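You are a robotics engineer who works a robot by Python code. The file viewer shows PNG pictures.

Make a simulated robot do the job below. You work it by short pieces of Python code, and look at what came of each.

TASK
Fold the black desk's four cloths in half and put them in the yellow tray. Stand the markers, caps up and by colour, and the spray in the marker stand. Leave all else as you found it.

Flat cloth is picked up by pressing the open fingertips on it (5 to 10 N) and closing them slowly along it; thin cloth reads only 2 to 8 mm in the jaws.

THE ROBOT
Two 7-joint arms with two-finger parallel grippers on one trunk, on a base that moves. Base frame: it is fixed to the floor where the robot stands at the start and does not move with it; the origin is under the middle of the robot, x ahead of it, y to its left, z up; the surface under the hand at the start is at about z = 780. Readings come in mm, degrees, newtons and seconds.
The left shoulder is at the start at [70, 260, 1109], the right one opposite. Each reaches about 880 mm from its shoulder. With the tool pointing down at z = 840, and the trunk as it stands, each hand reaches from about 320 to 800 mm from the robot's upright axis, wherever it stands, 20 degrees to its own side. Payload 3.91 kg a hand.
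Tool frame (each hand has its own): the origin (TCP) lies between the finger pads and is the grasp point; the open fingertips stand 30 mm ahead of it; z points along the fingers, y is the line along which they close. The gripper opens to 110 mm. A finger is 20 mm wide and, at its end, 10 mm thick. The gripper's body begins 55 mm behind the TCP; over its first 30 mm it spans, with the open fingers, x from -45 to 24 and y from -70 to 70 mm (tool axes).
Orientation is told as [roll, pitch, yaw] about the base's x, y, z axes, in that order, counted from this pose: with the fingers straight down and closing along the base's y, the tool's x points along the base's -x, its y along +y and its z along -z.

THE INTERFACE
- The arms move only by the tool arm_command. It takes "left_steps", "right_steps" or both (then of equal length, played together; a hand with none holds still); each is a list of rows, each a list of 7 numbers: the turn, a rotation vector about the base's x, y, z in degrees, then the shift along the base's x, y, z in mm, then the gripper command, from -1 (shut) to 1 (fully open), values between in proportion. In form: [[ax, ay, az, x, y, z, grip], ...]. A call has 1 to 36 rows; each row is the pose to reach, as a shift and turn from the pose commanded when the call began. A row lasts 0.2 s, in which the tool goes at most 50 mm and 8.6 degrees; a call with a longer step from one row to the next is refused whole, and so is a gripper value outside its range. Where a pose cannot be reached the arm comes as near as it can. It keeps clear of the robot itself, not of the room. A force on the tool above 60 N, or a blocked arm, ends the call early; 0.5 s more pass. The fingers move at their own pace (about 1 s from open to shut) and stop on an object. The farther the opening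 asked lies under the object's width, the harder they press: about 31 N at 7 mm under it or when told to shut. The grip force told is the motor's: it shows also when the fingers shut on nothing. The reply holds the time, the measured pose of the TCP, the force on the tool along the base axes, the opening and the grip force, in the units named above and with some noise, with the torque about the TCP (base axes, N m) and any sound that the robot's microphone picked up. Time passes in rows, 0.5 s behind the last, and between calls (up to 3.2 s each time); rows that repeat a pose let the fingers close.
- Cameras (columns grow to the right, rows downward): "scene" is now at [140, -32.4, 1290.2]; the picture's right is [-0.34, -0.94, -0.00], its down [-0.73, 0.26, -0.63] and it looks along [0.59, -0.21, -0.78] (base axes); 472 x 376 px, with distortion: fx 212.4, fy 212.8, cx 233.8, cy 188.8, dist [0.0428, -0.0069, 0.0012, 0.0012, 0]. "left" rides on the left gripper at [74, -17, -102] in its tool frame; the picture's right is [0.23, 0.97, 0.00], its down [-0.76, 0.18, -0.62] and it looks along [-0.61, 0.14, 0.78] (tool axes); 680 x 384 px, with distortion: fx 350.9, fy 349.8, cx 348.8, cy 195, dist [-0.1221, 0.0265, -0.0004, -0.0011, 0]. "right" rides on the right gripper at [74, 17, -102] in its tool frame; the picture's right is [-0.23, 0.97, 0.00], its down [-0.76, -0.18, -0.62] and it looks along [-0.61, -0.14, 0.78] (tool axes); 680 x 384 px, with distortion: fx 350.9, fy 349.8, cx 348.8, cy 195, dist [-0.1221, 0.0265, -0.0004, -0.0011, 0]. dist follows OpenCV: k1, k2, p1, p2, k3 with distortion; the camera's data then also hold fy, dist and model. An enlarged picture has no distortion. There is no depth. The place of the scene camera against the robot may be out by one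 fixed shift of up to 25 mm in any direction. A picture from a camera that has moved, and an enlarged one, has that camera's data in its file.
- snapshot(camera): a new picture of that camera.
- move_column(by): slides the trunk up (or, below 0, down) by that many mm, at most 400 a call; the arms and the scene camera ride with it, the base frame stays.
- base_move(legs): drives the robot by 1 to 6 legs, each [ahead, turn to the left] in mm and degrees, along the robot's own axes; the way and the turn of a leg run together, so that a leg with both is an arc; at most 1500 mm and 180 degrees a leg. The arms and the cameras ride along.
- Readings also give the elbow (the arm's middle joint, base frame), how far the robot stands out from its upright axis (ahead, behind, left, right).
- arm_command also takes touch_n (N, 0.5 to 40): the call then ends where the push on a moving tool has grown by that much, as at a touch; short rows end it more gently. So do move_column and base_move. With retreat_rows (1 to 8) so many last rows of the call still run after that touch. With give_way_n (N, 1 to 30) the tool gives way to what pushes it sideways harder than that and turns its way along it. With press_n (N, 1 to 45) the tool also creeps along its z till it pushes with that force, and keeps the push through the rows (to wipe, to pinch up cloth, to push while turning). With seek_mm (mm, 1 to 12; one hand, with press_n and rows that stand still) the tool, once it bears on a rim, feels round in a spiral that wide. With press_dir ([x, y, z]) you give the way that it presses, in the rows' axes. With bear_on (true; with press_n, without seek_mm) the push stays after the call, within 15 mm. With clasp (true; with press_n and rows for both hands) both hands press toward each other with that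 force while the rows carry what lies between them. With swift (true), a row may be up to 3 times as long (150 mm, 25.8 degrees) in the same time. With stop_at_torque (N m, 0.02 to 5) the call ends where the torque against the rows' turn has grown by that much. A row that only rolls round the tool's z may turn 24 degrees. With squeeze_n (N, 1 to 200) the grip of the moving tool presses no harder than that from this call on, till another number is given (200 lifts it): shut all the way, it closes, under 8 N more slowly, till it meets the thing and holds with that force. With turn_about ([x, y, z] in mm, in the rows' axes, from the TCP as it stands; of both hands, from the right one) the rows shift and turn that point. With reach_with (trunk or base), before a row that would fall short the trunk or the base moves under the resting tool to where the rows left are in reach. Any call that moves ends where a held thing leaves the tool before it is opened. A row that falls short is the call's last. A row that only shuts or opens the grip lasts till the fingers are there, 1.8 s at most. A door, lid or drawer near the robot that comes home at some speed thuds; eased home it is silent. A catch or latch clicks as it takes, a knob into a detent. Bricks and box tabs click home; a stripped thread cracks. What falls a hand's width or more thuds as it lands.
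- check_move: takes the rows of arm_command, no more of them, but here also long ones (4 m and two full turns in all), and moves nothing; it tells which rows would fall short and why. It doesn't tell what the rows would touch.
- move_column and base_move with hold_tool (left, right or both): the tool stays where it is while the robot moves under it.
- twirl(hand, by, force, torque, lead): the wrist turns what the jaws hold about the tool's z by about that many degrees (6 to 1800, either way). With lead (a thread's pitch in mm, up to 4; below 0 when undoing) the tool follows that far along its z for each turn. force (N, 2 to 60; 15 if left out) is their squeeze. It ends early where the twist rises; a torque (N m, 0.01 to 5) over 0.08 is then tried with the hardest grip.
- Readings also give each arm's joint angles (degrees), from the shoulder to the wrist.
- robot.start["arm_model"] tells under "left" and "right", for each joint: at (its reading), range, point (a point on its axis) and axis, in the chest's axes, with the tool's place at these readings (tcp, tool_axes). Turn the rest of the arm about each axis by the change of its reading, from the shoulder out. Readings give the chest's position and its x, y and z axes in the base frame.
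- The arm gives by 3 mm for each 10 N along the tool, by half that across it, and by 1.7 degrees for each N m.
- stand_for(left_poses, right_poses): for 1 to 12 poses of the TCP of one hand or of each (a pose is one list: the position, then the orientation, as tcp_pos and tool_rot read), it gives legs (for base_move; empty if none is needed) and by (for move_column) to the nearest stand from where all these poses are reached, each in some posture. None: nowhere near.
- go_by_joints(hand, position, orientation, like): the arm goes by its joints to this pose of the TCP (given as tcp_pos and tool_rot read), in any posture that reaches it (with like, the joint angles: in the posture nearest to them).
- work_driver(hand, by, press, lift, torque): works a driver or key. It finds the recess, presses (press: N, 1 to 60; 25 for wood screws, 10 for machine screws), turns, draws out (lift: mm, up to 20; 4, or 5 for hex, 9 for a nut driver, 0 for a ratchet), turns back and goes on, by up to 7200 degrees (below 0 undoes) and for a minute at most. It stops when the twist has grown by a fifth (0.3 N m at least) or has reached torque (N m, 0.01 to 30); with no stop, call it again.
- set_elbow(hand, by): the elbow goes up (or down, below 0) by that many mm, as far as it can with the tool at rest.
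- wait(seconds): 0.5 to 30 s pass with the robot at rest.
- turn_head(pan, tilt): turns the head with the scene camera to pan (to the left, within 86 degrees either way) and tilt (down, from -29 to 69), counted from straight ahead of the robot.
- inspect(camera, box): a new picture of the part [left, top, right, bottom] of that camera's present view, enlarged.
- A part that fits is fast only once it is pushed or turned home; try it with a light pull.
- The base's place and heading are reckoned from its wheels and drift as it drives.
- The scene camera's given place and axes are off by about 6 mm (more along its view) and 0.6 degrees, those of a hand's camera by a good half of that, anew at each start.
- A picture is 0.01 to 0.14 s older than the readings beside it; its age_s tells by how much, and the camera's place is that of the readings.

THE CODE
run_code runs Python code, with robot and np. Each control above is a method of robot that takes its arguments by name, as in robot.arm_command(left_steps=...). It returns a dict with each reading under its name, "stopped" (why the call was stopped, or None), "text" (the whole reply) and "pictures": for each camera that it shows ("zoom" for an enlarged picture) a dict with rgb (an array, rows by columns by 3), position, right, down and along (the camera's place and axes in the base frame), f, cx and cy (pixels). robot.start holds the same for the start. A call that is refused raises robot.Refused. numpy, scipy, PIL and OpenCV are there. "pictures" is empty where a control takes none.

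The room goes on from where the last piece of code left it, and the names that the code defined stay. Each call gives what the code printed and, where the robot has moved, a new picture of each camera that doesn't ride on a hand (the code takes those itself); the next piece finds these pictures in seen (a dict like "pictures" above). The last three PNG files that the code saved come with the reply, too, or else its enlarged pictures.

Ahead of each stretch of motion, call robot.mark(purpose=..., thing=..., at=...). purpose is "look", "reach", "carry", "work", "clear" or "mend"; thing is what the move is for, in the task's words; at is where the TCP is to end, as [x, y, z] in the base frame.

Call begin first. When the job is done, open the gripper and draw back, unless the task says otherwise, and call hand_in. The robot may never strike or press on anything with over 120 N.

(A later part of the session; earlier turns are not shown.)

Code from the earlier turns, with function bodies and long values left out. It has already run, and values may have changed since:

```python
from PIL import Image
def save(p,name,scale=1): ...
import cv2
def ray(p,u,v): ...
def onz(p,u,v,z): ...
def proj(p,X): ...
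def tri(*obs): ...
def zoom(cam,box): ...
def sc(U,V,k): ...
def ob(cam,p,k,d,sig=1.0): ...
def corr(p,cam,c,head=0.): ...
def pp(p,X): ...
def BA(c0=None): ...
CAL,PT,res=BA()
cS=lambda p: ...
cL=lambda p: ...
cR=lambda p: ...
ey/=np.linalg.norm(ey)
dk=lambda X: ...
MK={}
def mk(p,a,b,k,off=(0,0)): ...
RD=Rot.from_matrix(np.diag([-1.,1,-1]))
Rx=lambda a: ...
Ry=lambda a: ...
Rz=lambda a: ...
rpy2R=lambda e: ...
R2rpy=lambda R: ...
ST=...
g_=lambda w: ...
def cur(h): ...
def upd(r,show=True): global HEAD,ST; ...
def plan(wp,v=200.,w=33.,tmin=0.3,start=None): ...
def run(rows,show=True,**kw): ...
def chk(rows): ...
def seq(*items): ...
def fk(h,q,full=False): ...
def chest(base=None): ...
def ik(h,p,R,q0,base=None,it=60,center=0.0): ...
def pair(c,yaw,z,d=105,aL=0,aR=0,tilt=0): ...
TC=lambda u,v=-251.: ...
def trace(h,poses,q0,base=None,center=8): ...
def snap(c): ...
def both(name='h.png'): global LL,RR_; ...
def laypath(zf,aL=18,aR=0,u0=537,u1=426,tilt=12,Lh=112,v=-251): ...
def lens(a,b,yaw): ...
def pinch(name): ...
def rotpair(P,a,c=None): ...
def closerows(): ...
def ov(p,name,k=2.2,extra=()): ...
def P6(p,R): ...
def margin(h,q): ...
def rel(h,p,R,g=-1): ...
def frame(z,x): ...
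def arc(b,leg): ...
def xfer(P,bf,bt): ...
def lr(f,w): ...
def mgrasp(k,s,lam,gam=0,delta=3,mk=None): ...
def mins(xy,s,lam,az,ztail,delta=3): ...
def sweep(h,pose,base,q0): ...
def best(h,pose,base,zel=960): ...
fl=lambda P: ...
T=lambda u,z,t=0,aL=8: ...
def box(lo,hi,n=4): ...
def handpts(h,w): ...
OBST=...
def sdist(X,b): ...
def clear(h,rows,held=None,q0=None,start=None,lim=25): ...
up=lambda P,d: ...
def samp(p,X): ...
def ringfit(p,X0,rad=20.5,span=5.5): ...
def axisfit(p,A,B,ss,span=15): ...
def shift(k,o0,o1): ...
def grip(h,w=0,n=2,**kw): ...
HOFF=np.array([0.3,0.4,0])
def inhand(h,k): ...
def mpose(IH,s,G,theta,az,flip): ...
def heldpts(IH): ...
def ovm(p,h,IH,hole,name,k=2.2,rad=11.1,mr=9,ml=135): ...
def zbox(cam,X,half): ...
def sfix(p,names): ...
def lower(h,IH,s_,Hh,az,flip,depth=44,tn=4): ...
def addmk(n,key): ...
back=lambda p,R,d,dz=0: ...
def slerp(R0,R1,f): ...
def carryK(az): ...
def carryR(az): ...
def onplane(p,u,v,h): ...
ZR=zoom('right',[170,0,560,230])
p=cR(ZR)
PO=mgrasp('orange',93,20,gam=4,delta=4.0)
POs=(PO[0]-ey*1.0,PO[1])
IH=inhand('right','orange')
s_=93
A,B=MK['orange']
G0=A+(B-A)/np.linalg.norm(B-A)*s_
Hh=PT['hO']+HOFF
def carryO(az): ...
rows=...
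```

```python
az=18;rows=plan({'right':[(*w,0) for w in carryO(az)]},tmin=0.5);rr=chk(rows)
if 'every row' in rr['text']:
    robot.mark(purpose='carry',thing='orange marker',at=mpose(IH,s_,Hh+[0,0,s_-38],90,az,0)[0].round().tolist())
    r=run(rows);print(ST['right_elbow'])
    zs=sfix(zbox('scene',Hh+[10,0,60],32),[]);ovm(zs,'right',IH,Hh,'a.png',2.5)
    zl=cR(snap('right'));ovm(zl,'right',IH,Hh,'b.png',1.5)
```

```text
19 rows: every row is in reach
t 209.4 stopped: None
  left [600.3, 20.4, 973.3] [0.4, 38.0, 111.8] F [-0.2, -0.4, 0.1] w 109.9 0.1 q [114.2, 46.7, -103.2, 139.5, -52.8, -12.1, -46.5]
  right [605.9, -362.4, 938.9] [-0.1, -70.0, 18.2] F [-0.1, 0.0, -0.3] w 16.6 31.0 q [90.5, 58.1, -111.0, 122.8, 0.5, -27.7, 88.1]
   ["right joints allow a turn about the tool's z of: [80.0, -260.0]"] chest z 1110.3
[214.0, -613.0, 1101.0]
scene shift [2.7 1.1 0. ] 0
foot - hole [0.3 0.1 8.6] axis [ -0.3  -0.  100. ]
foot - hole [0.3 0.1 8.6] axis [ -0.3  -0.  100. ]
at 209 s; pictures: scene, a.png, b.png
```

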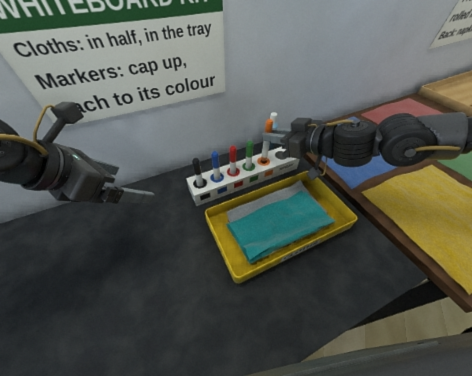

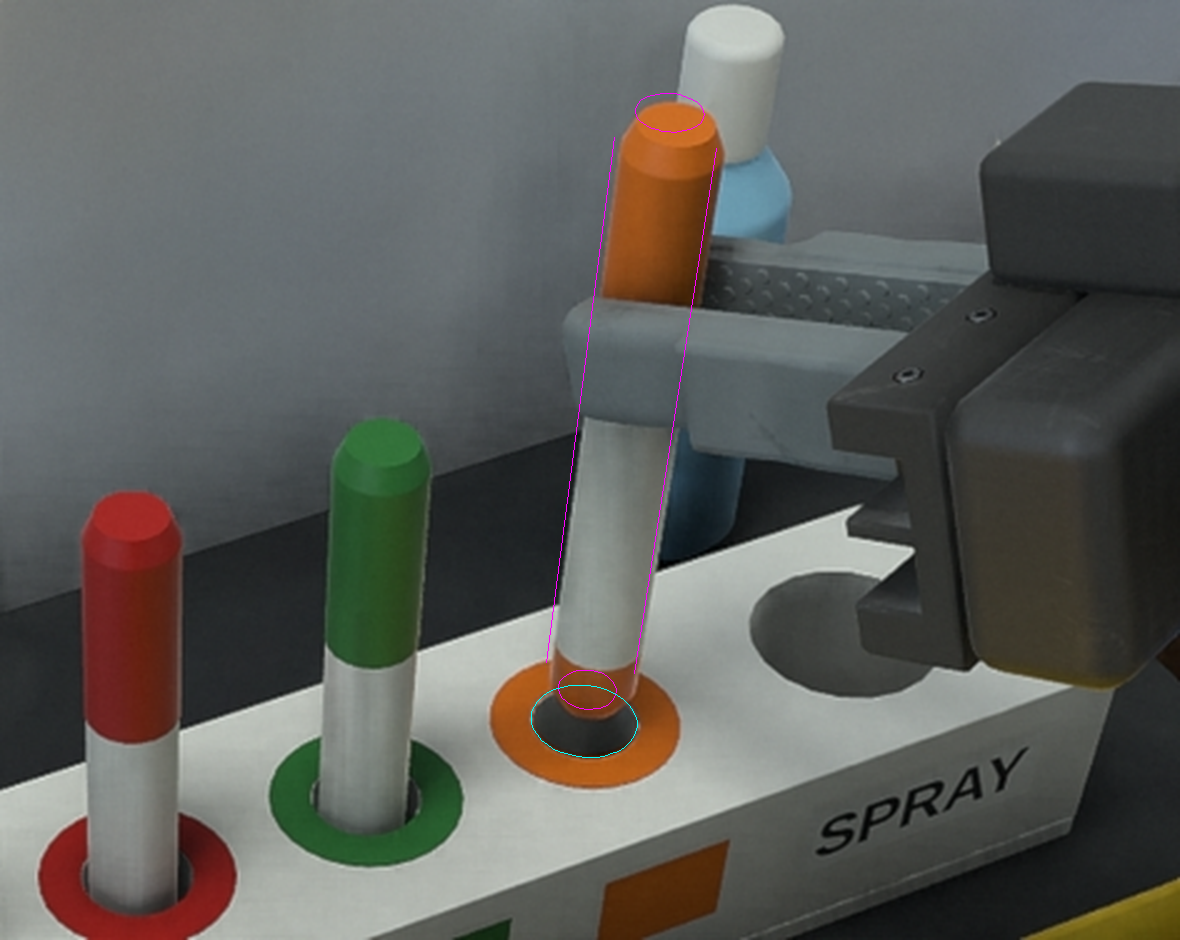

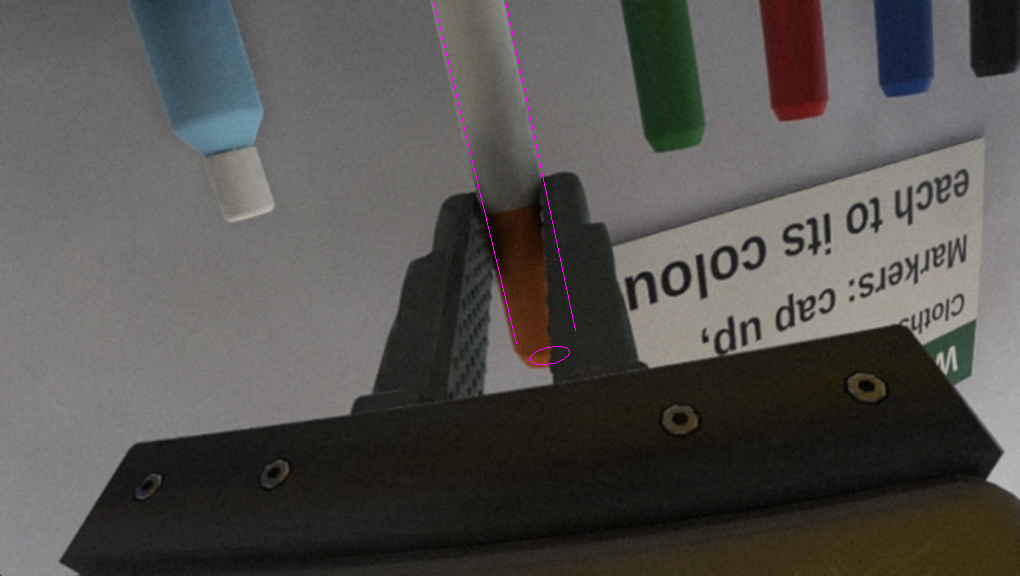

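```python
print('spray top',tri((zs,*sc(734,31,2.5)),(zl,*sc(249,213,1.5))))
r=lower('right',IH,s_,Hh+[0.8,0.4,0],az,0,depth=37)
p,R=cur('right');ft=p+R.apply(IH[0])-Hh
if ft[2]<-30:
    addmk('orangeM','hO')
    SPR=np.array([718.8,-446.8,780]);RS=Rz(12)*Ry(-50)*RD
    PS=(SPR+[0,0,78]-RS.apply([0,0,12]),RS)
    W=[(p,R,24,0.7),(p,R,27,0.3),(*back(p,R,48,6),30,0.6),(np.array([595,-440,918.]),slerp(R,RS,0.6),54),(*back(*PS,58),54,0.6)]
    rows=plan({'right':W});rr=chk(rows);clear('right',rows)
    rows2=plan({'right':W+[(*PS,54)]});chk(rows2);clear('right',rows2)
```

```text
spray top (array([ 720.6, -447.8,  913.4]), [0.9, 0.9])
t 212.0 stopped: None
  left [600.4, 20.5, 973.3] [0.4, 38.0, 111.8] F [-0.2, -0.3, 0.1] w 109.9 0.2 q [114.2, 46.7, -103.2, 139.5, -52.9, -12.0, -46.5]
  right [606.6, -362.3, 892.6] [0.0, -69.9, 18.2] F [0.0, 0.1, -0.3] w 16.6 31.3 q [84.0, 56.5, -113.1, 119.5, 8.7, -26.7, 81.3]
   ["right joints allow a turn about the tool's z of: [90.0, -260.0]"] chest z 1110.1
foot [  0.   -0.2 -37.8]
13 rows: every row is in reach
  clear right {('fingers', 'orangeM'): (-7.5, 1), ('cam', 'tray'): (15.6, 1), ('cam', 'stack'): (9.6, 1), ('fingers', 'greenM'): (16.8, 5), ('fingers', 'spray'): (11.9, 13)} q [ 100.   50. -114.   99.  -25.  -11.  104.] err 0.0 elbow z min 1074
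15 rows: every row is in reach
  clear right {('fingers', 'orangeM'): (-7.6, 1), ('cam', 'tray'): (15.6, 1), ('cam', 'stack'): (9.6, 1), ('fingers', 'greenM'): (16.9, 5), ('fingers', 'spray'): (3.0, 14), ('fingers', 'wall'): (22.6, 15), ('body', 'spray'): (15.3, 15)} q [  95.   43. -114.   89.  -20.   -9.  103.] err 0.0 elbow z min 1074
at 212 s; pictures: scene
```

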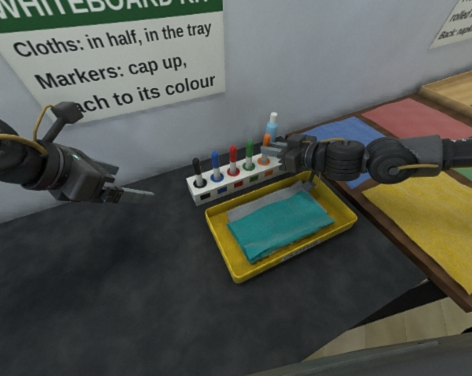

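```python
robot.mark(purpose='reach',thing='spray',at=PS[0].round().tolist())
r=run(rows)
def ovc(p,c_,name,k=2.2,segs=((18,3,93),(10.5,106,133))):
    im=np.array(Image.fromarray(p['rgb']).resize((int(p['rgb'].shape[1]*k),int(p['rgb'].shape[0]*k)),Image.LANCZOS))
    px=lambda X:np.array([(pp(p,x)+.5)*k-.5 for x in X]).round().astype(np.int32);ts=np.linspace(0,6.283,40)
    for rad,z0,z1 in segs:
        for z in (z0,z1): cv2.polylines(im,[px(c_+np.c_[rad*np.cos(ts),rad*np.sin(ts),0*ts+z])],True,(255,0,255),1)
    Image.fromarray(im).save(name)
zl=cR(zoom('right',[170,0,520,230]));ovc(zl,SPR,'b.png',1.8)
zs=sfix(zbox('scene',SPR+[-40,20,70],36),[]);ovc(zs,SPR,'a.png',2.4)
```

```text
t 215.5 stopped: None
  left [600.3, 20.4, 973.3] [0.3, 38.0, 111.8] F [-0.1, -0.3, 0.1] w 109.9 0.0 q [114.1, 46.7, -103.2, 139.5, -52.8, -12.3, -46.6]
  right [666.2, -457.4, 903.0] [-0.3, -50.0, 12.0] F [-0.3, 0.1, -0.2] w 53.8 0.0 q [100.1, 49.7, -114.6, 99.7, -24.4, -11.5, 104.5]
   ["right joints allow a turn about the tool's z of: [70.0, -280.0]"] chest z 1111.2
scene shift [2.7 1.1 0. ] 0
at 216 s; pictures: scene, b.png, a.png
```

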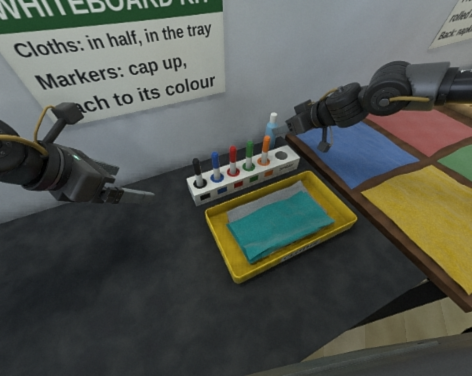

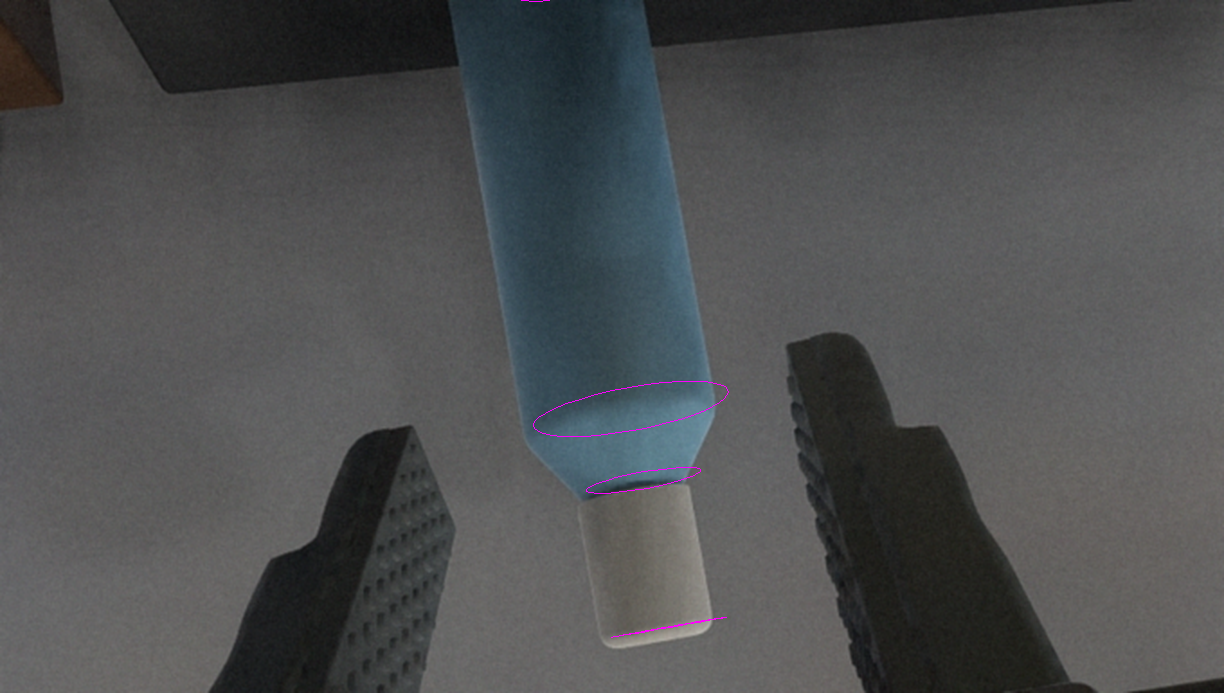

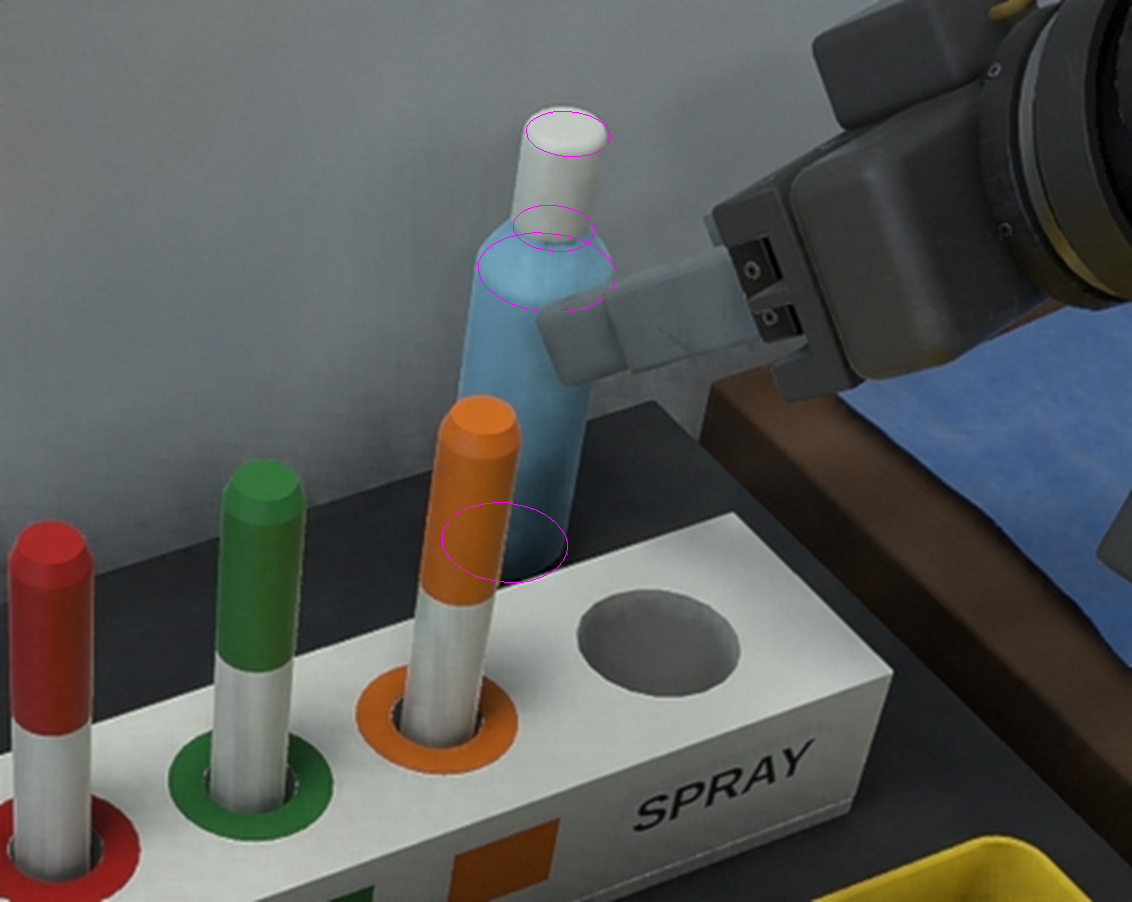

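```python
SPR=np.array([720.8,-447.9,780]);PS=(SPR+[0,0,78]-RS.apply([0,0,12]),RS)
r=run(plan({'right':[(*PS,54,1.2)]}))
grip('right',n=3,squeeze_n=15)
p,R=cur('right');a=R.inv().apply(SPR-p);a[1]=0;d=R.inv().apply([0,0,1.]);d[1]=0;IH=(a,d/np.linalg.norm(d));print(IH)
s_=78;Hh=PT['hS']+HOFF;az=12
if 30<ST['right_grip_width']<38:
    OBST.pop('spray')
    W=[mpose(IH,s_,SPR+[-2,0,s_+45],90,az,0),mpose(IH,s_,SPR+[-14,3,s_+64],90,az,0),mpose(IH,s_,Hh+[14,-4,s_+17],90,az,0),mpose(IH,s_,Hh+[0,0,s_+8],90,az,0)]
    rows=plan({'right':[(*w,0) for w in W]},v=110,tmin=0.45);rr=chk(rows)
    ring=np.array([IH[0]+t*IH[1]+18*(np.cos(u)*np.cross(IH[1],[0,1,0])+np.sin(u)*np.array([0,1,0])) for t in (0,50,95) for u in np.linspace(0,6.28,12)])
    clear('right',rows,(ring,0))
    if 'every row' in rr['text']:
        robot.mark(purpose='carry',thing='spray',at=mpose(IH,s_,Hh+[0,0,s_-43],90,az,0)[0].round().tolist())
        r=run(rows)
        zs=sfix(zbox('scene',Hh+[0,0,60],32),[]);ovm(zs,'right',IH,Hh,'a.png',2.4,rad=20.3,mr=18,ml=100)
        zl=cR(snap('right'));ovm(zl,'right',IH,Hh,'b.png',1.5,rad=20.3,mr=18,ml=100)
```

```text
t 217.1 stopped: None
  left [600.4, 20.5, 973.3] [0.4, 38.0, 111.8] F [0.0, -0.4, 0.0] w 109.9 0.1 q [114.1, 46.7, -103.2, 139.5, -52.8, -12.2, -46.6]
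  right [712.0, -450.2, 865.8] [0.3, -50.4, 11.6] F [-0.2, 0.0, 0.0] w 53.8 0.1 q [93.8, 42.7, -113.4, 88.7, -20.3, -9.3, 102.3]
   ["right joints allow a turn about the tool's z of: [80.0, -290.0]"] chest z 1111.2
t 218.9 stopped: None
  left [600.2, 20.5, 973.3] [0.4, 38.0, 111.8] F [0.0, -0.2, 0.1] w 109.9 0.0 q [114.1, 46.7, -103.2, 139.5, -52.8, -12.2, -46.6]
  right [711.9, -450.0, 866.4] [0.3, -50.3, 11.7] F [-0.7, -0.1, 0.5] w 34.5 13.4 q [93.8, 42.7, -113.3, 88.7, -20.5, -9.3, 102.3]
   ["right joints allow a turn about the tool's z of: [80.0, -290.0]"] chest z 1111.2
(array([60.6,  0. , 62.2]), array([-0.8,  0. , -0.6]))
11 rows: every row is in reach
  clear right {('held', 'desk'): (16.0, 1), ('held', 'stand'): (7.7, 11)} q [ 103.   54. -113.  114.  -29.  -19.  110.] err 0.0 elbow z min 1128
t 221.5 stopped: None
  left [600.5, 20.4, 973.2] [0.4, 38.0, 111.8] F [-0.1, -0.2, 0.0] w 109.9 0.1 q [114.3, 46.7, -103.1, 139.5, -52.9, -12.0, -46.5]
  right [615.0, -421.8, 922.6] [-0.2, -50.0, 12.0] F [-0.1, 0.0, -1.1] w 34.5 12.9 q [103.7, 54.2, -113.6, 114.4, -29.5, -19.6, 110.4]
   ["right joints allow a turn about the tool's z of: [60.0, -290.0]"] chest z 1109.9
scene shift [2.7 1.1 0. ] 0
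foot - hole [-0.7 -0.6  7.4] axis [  0.5   0.3 100. ]
foot - hole [-0.7 -0.6  7.4] axis [  0.5   0.3 100. ]
at 222 s; pictures: scene, a.png, b.png
```

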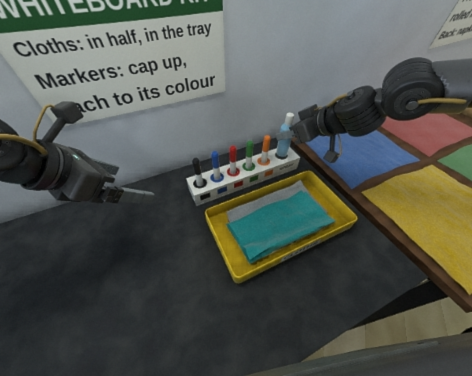

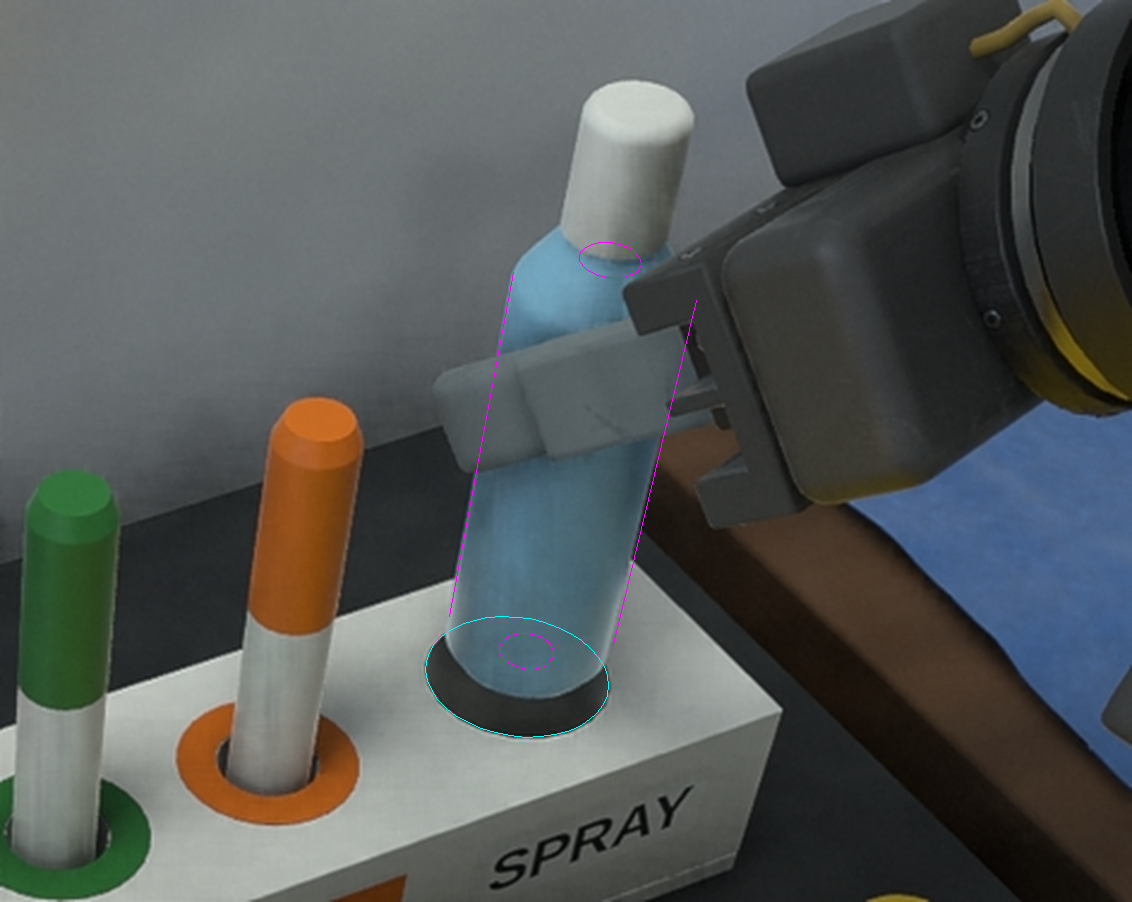

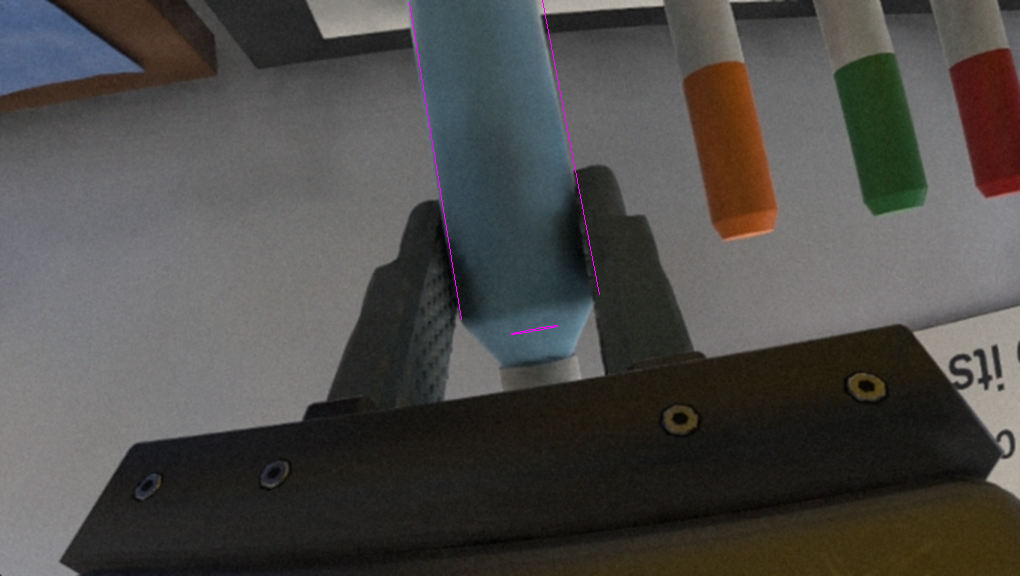

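```python
r=lower('right',IH,s_,Hh,az,0,depth=44)
p,R=cur('right');ft=p+R.apply(IH[0])-Hh
if ft[2]<-39:
    c_=dk(Hh);OBST['sprayIn']=([c_[0]-14,c_[1]-14,829],[c_[0]+14,c_[1]+14,920])
    Rp=Rz(5)*Ry(-25)*RD
    W=[(p,R,48,0.8),(*back(p,R,65,4),52,0.7),(np.array([490,-450,1010.]),Rp,110)]
    rows=plan({'right':W});rr=chk(rows);clear('right',rows)
    if 'every row' in rr['text']:
        robot.mark(purpose='clear',thing='spray',at=[490,-450,1010])
        r=run(rows)
        save(zoom('scene',[175,115,315,215]),'a.png',2.6);save(zoom('scene',[195,165,365,290]),'b.png',2.6);both()
```

```text
t 224.2 stopped: None
  left [600.2, 20.6, 973.4] [0.4, 38.0, 111.8] F [0.1, -0.2, -0.1] w 109.9 0.1 q [114.1, 46.7, -103.2, 139.5, -52.8, -12.2, -46.6]
  right [615.8, -421.3, 872.3] [0.2, -50.4, 12.2] F [0.2, 0.0, 1.2] w 34.5 13.8 q [96.7, 53.7, -115.5, 111.9, -21.2, -21.5, 103.9]
   ["right joints allow a turn about the tool's z of: [70.0, -280.0]"] chest z 1111.1
foot [  0.6   0.5 -42.8]
13 rows: every row is in reach
  clear right {('fingers', 'stand'): (16.4, 4), ('fingers', 'sprayIn'): (-10.7, 1), ('body', 'sprayIn'): (19.6, 4), ('fingers', 'orangeM'): (15.8, 5)} q [ 130.   56. -114.  124.  -67.    6.  135.] err 0.0 elbow z min 1127
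t 227.6 stopped: None
  left [600.3, 20.4, 973.2] [0.4, 38.0, 111.8] F [0.1, -0.1, 0.1] w 109.9 0.1 q [114.2, 46.7, -103.2, 139.5, -52.9, -12.0, -46.5]
  right [489.5, -450.2, 1009.2] [0.1, -25.1, 4.7] F [-0.2, -0.2, -0.1] w 109.9 0.1 q [129.7, 56.1, -114.1, 124.0, -67.2, 5.8, 135.0]
   ["right joints allow a turn about the tool's z of: [30.0, -300.0]"] chest z 1110.1
at 228 s; pictures: scene, a.png, b.png, h.png
```

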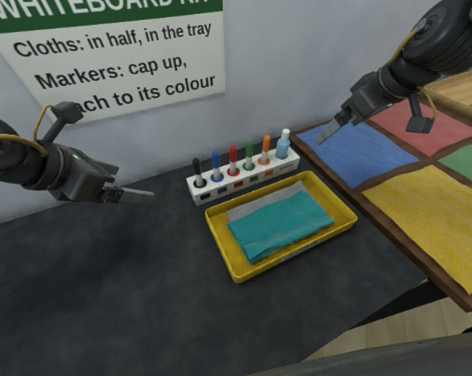

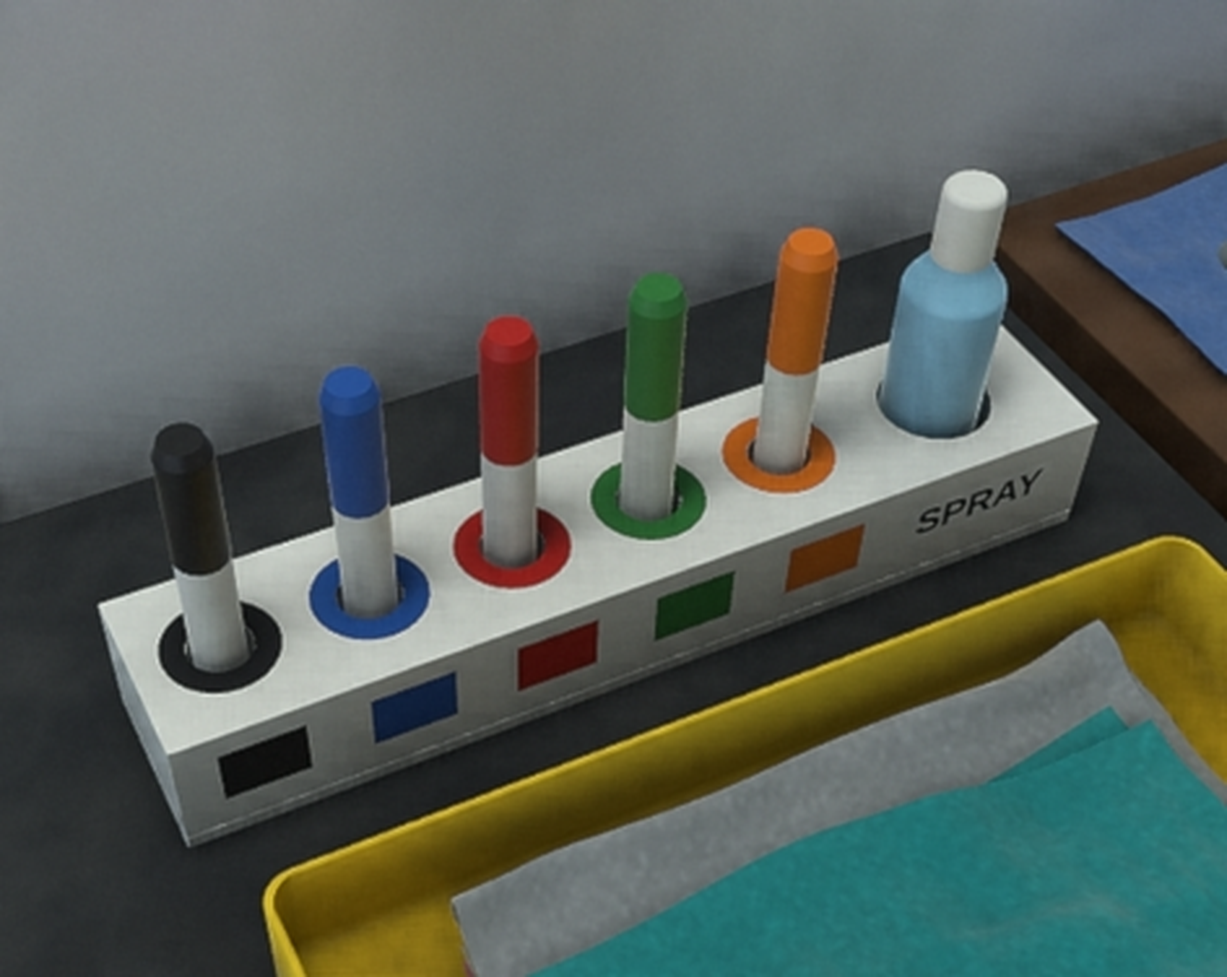

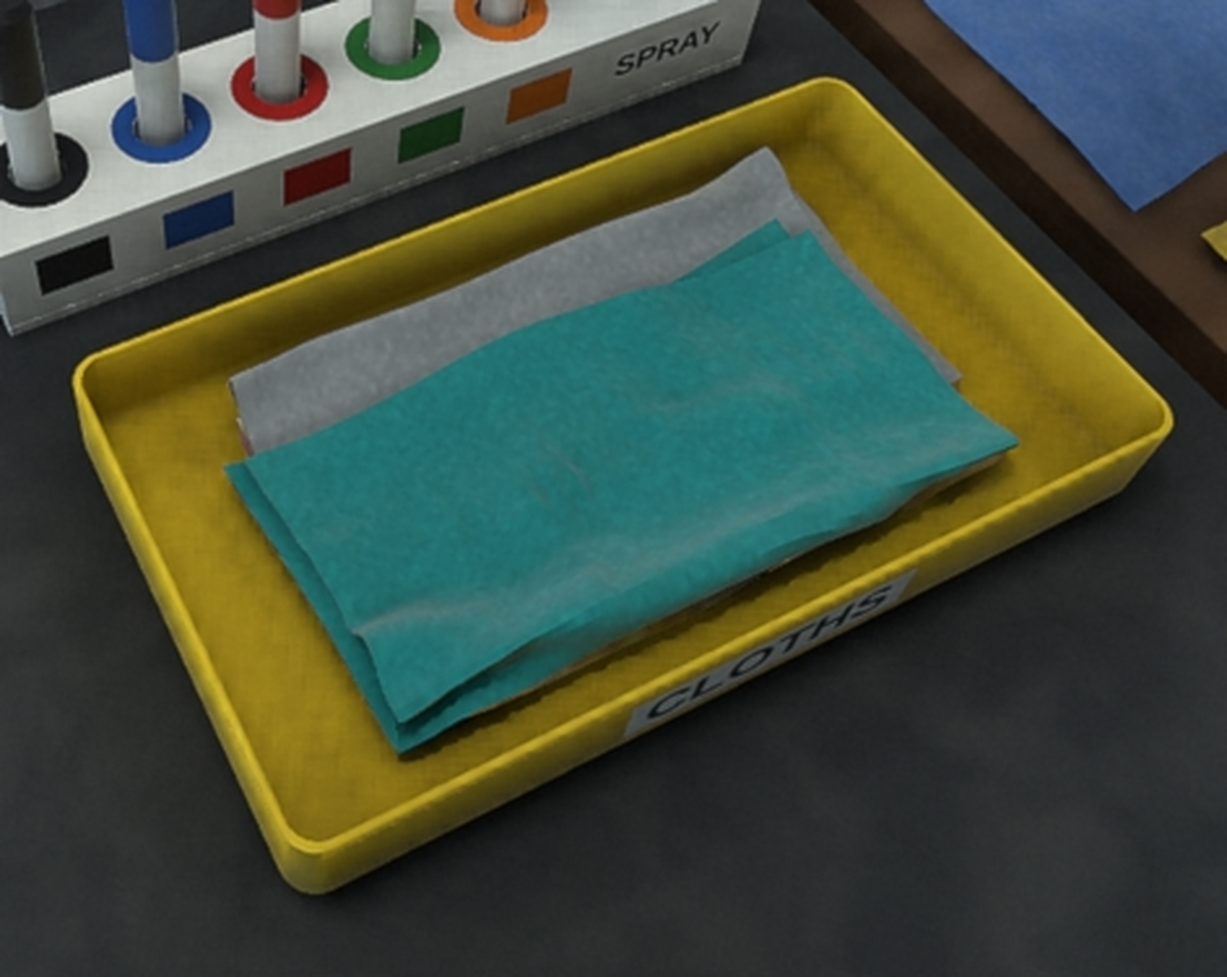

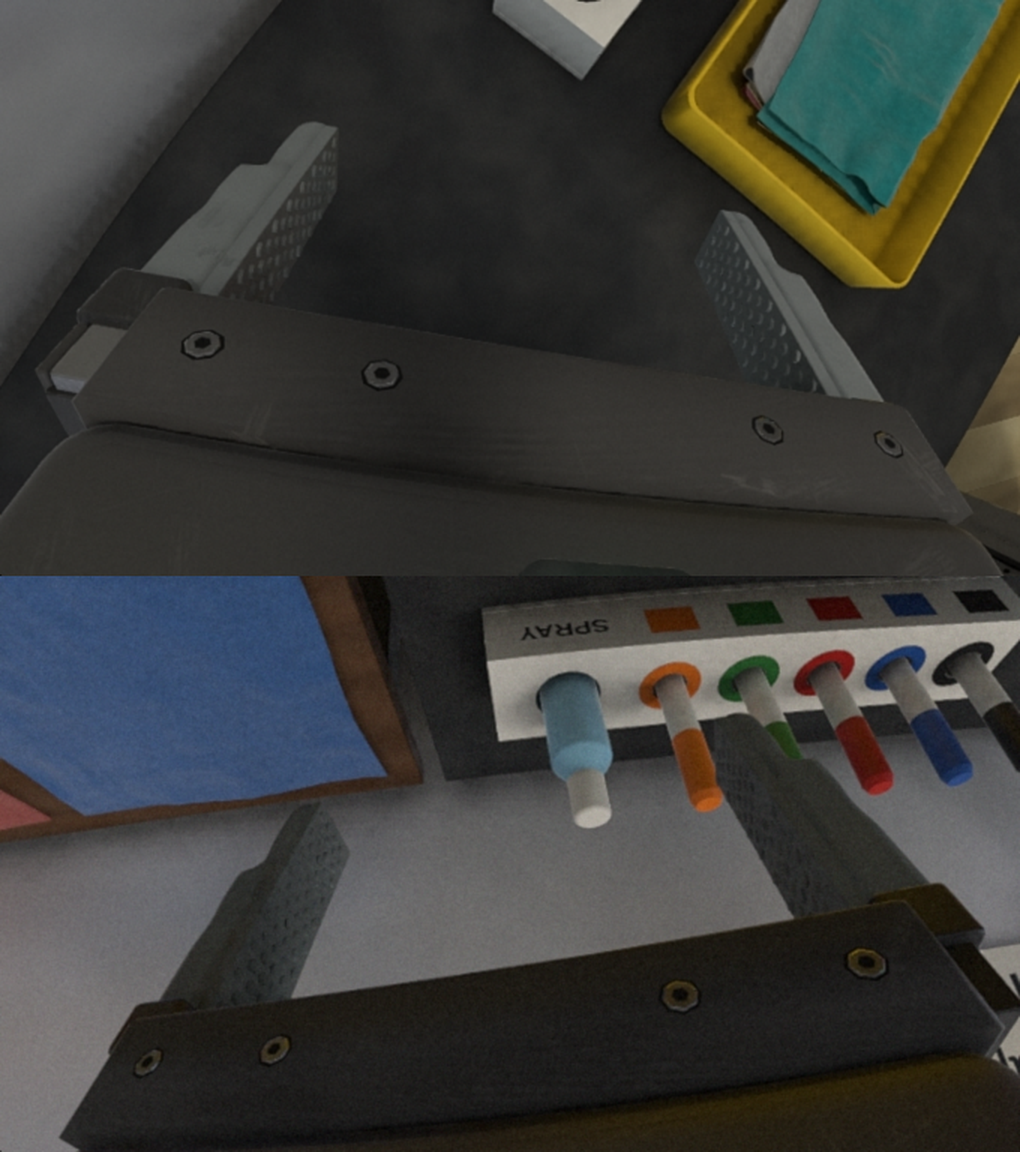

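```python
zl=cL(zoom('left',[450,0,680,160]));save(zl,'a.png',1.8)
zs=sfix(cS(zoom('scene',[195,165,365,290])),[])
cs_=[dk(onz(zs,*sc(*q,2.6),z)) for q,z in [((240,463),815),((813,230),815),((1018,440),808),((398,722),815),((400,754),803)]]
print(np.array(cs_).round(0))
```

```text
scene shift [2.7 1.1 0. ] 0
[[ 506. -122.  815.]
 [ 504. -364.  815.]
 [ 400. -374.  808.]
 [ 402. -128.  815.]
 [ 397. -126.  803.]]
at 228 s; pictures: a.png
```

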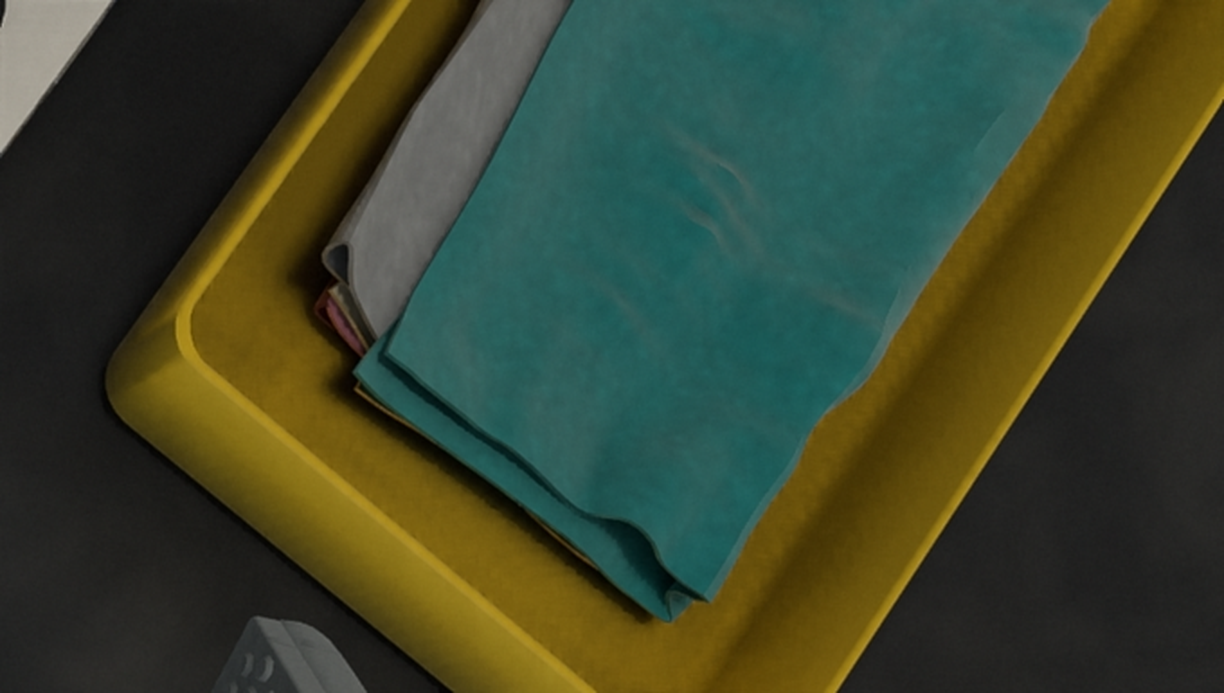

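Request:
hand_in()

```text
Handed in.
```

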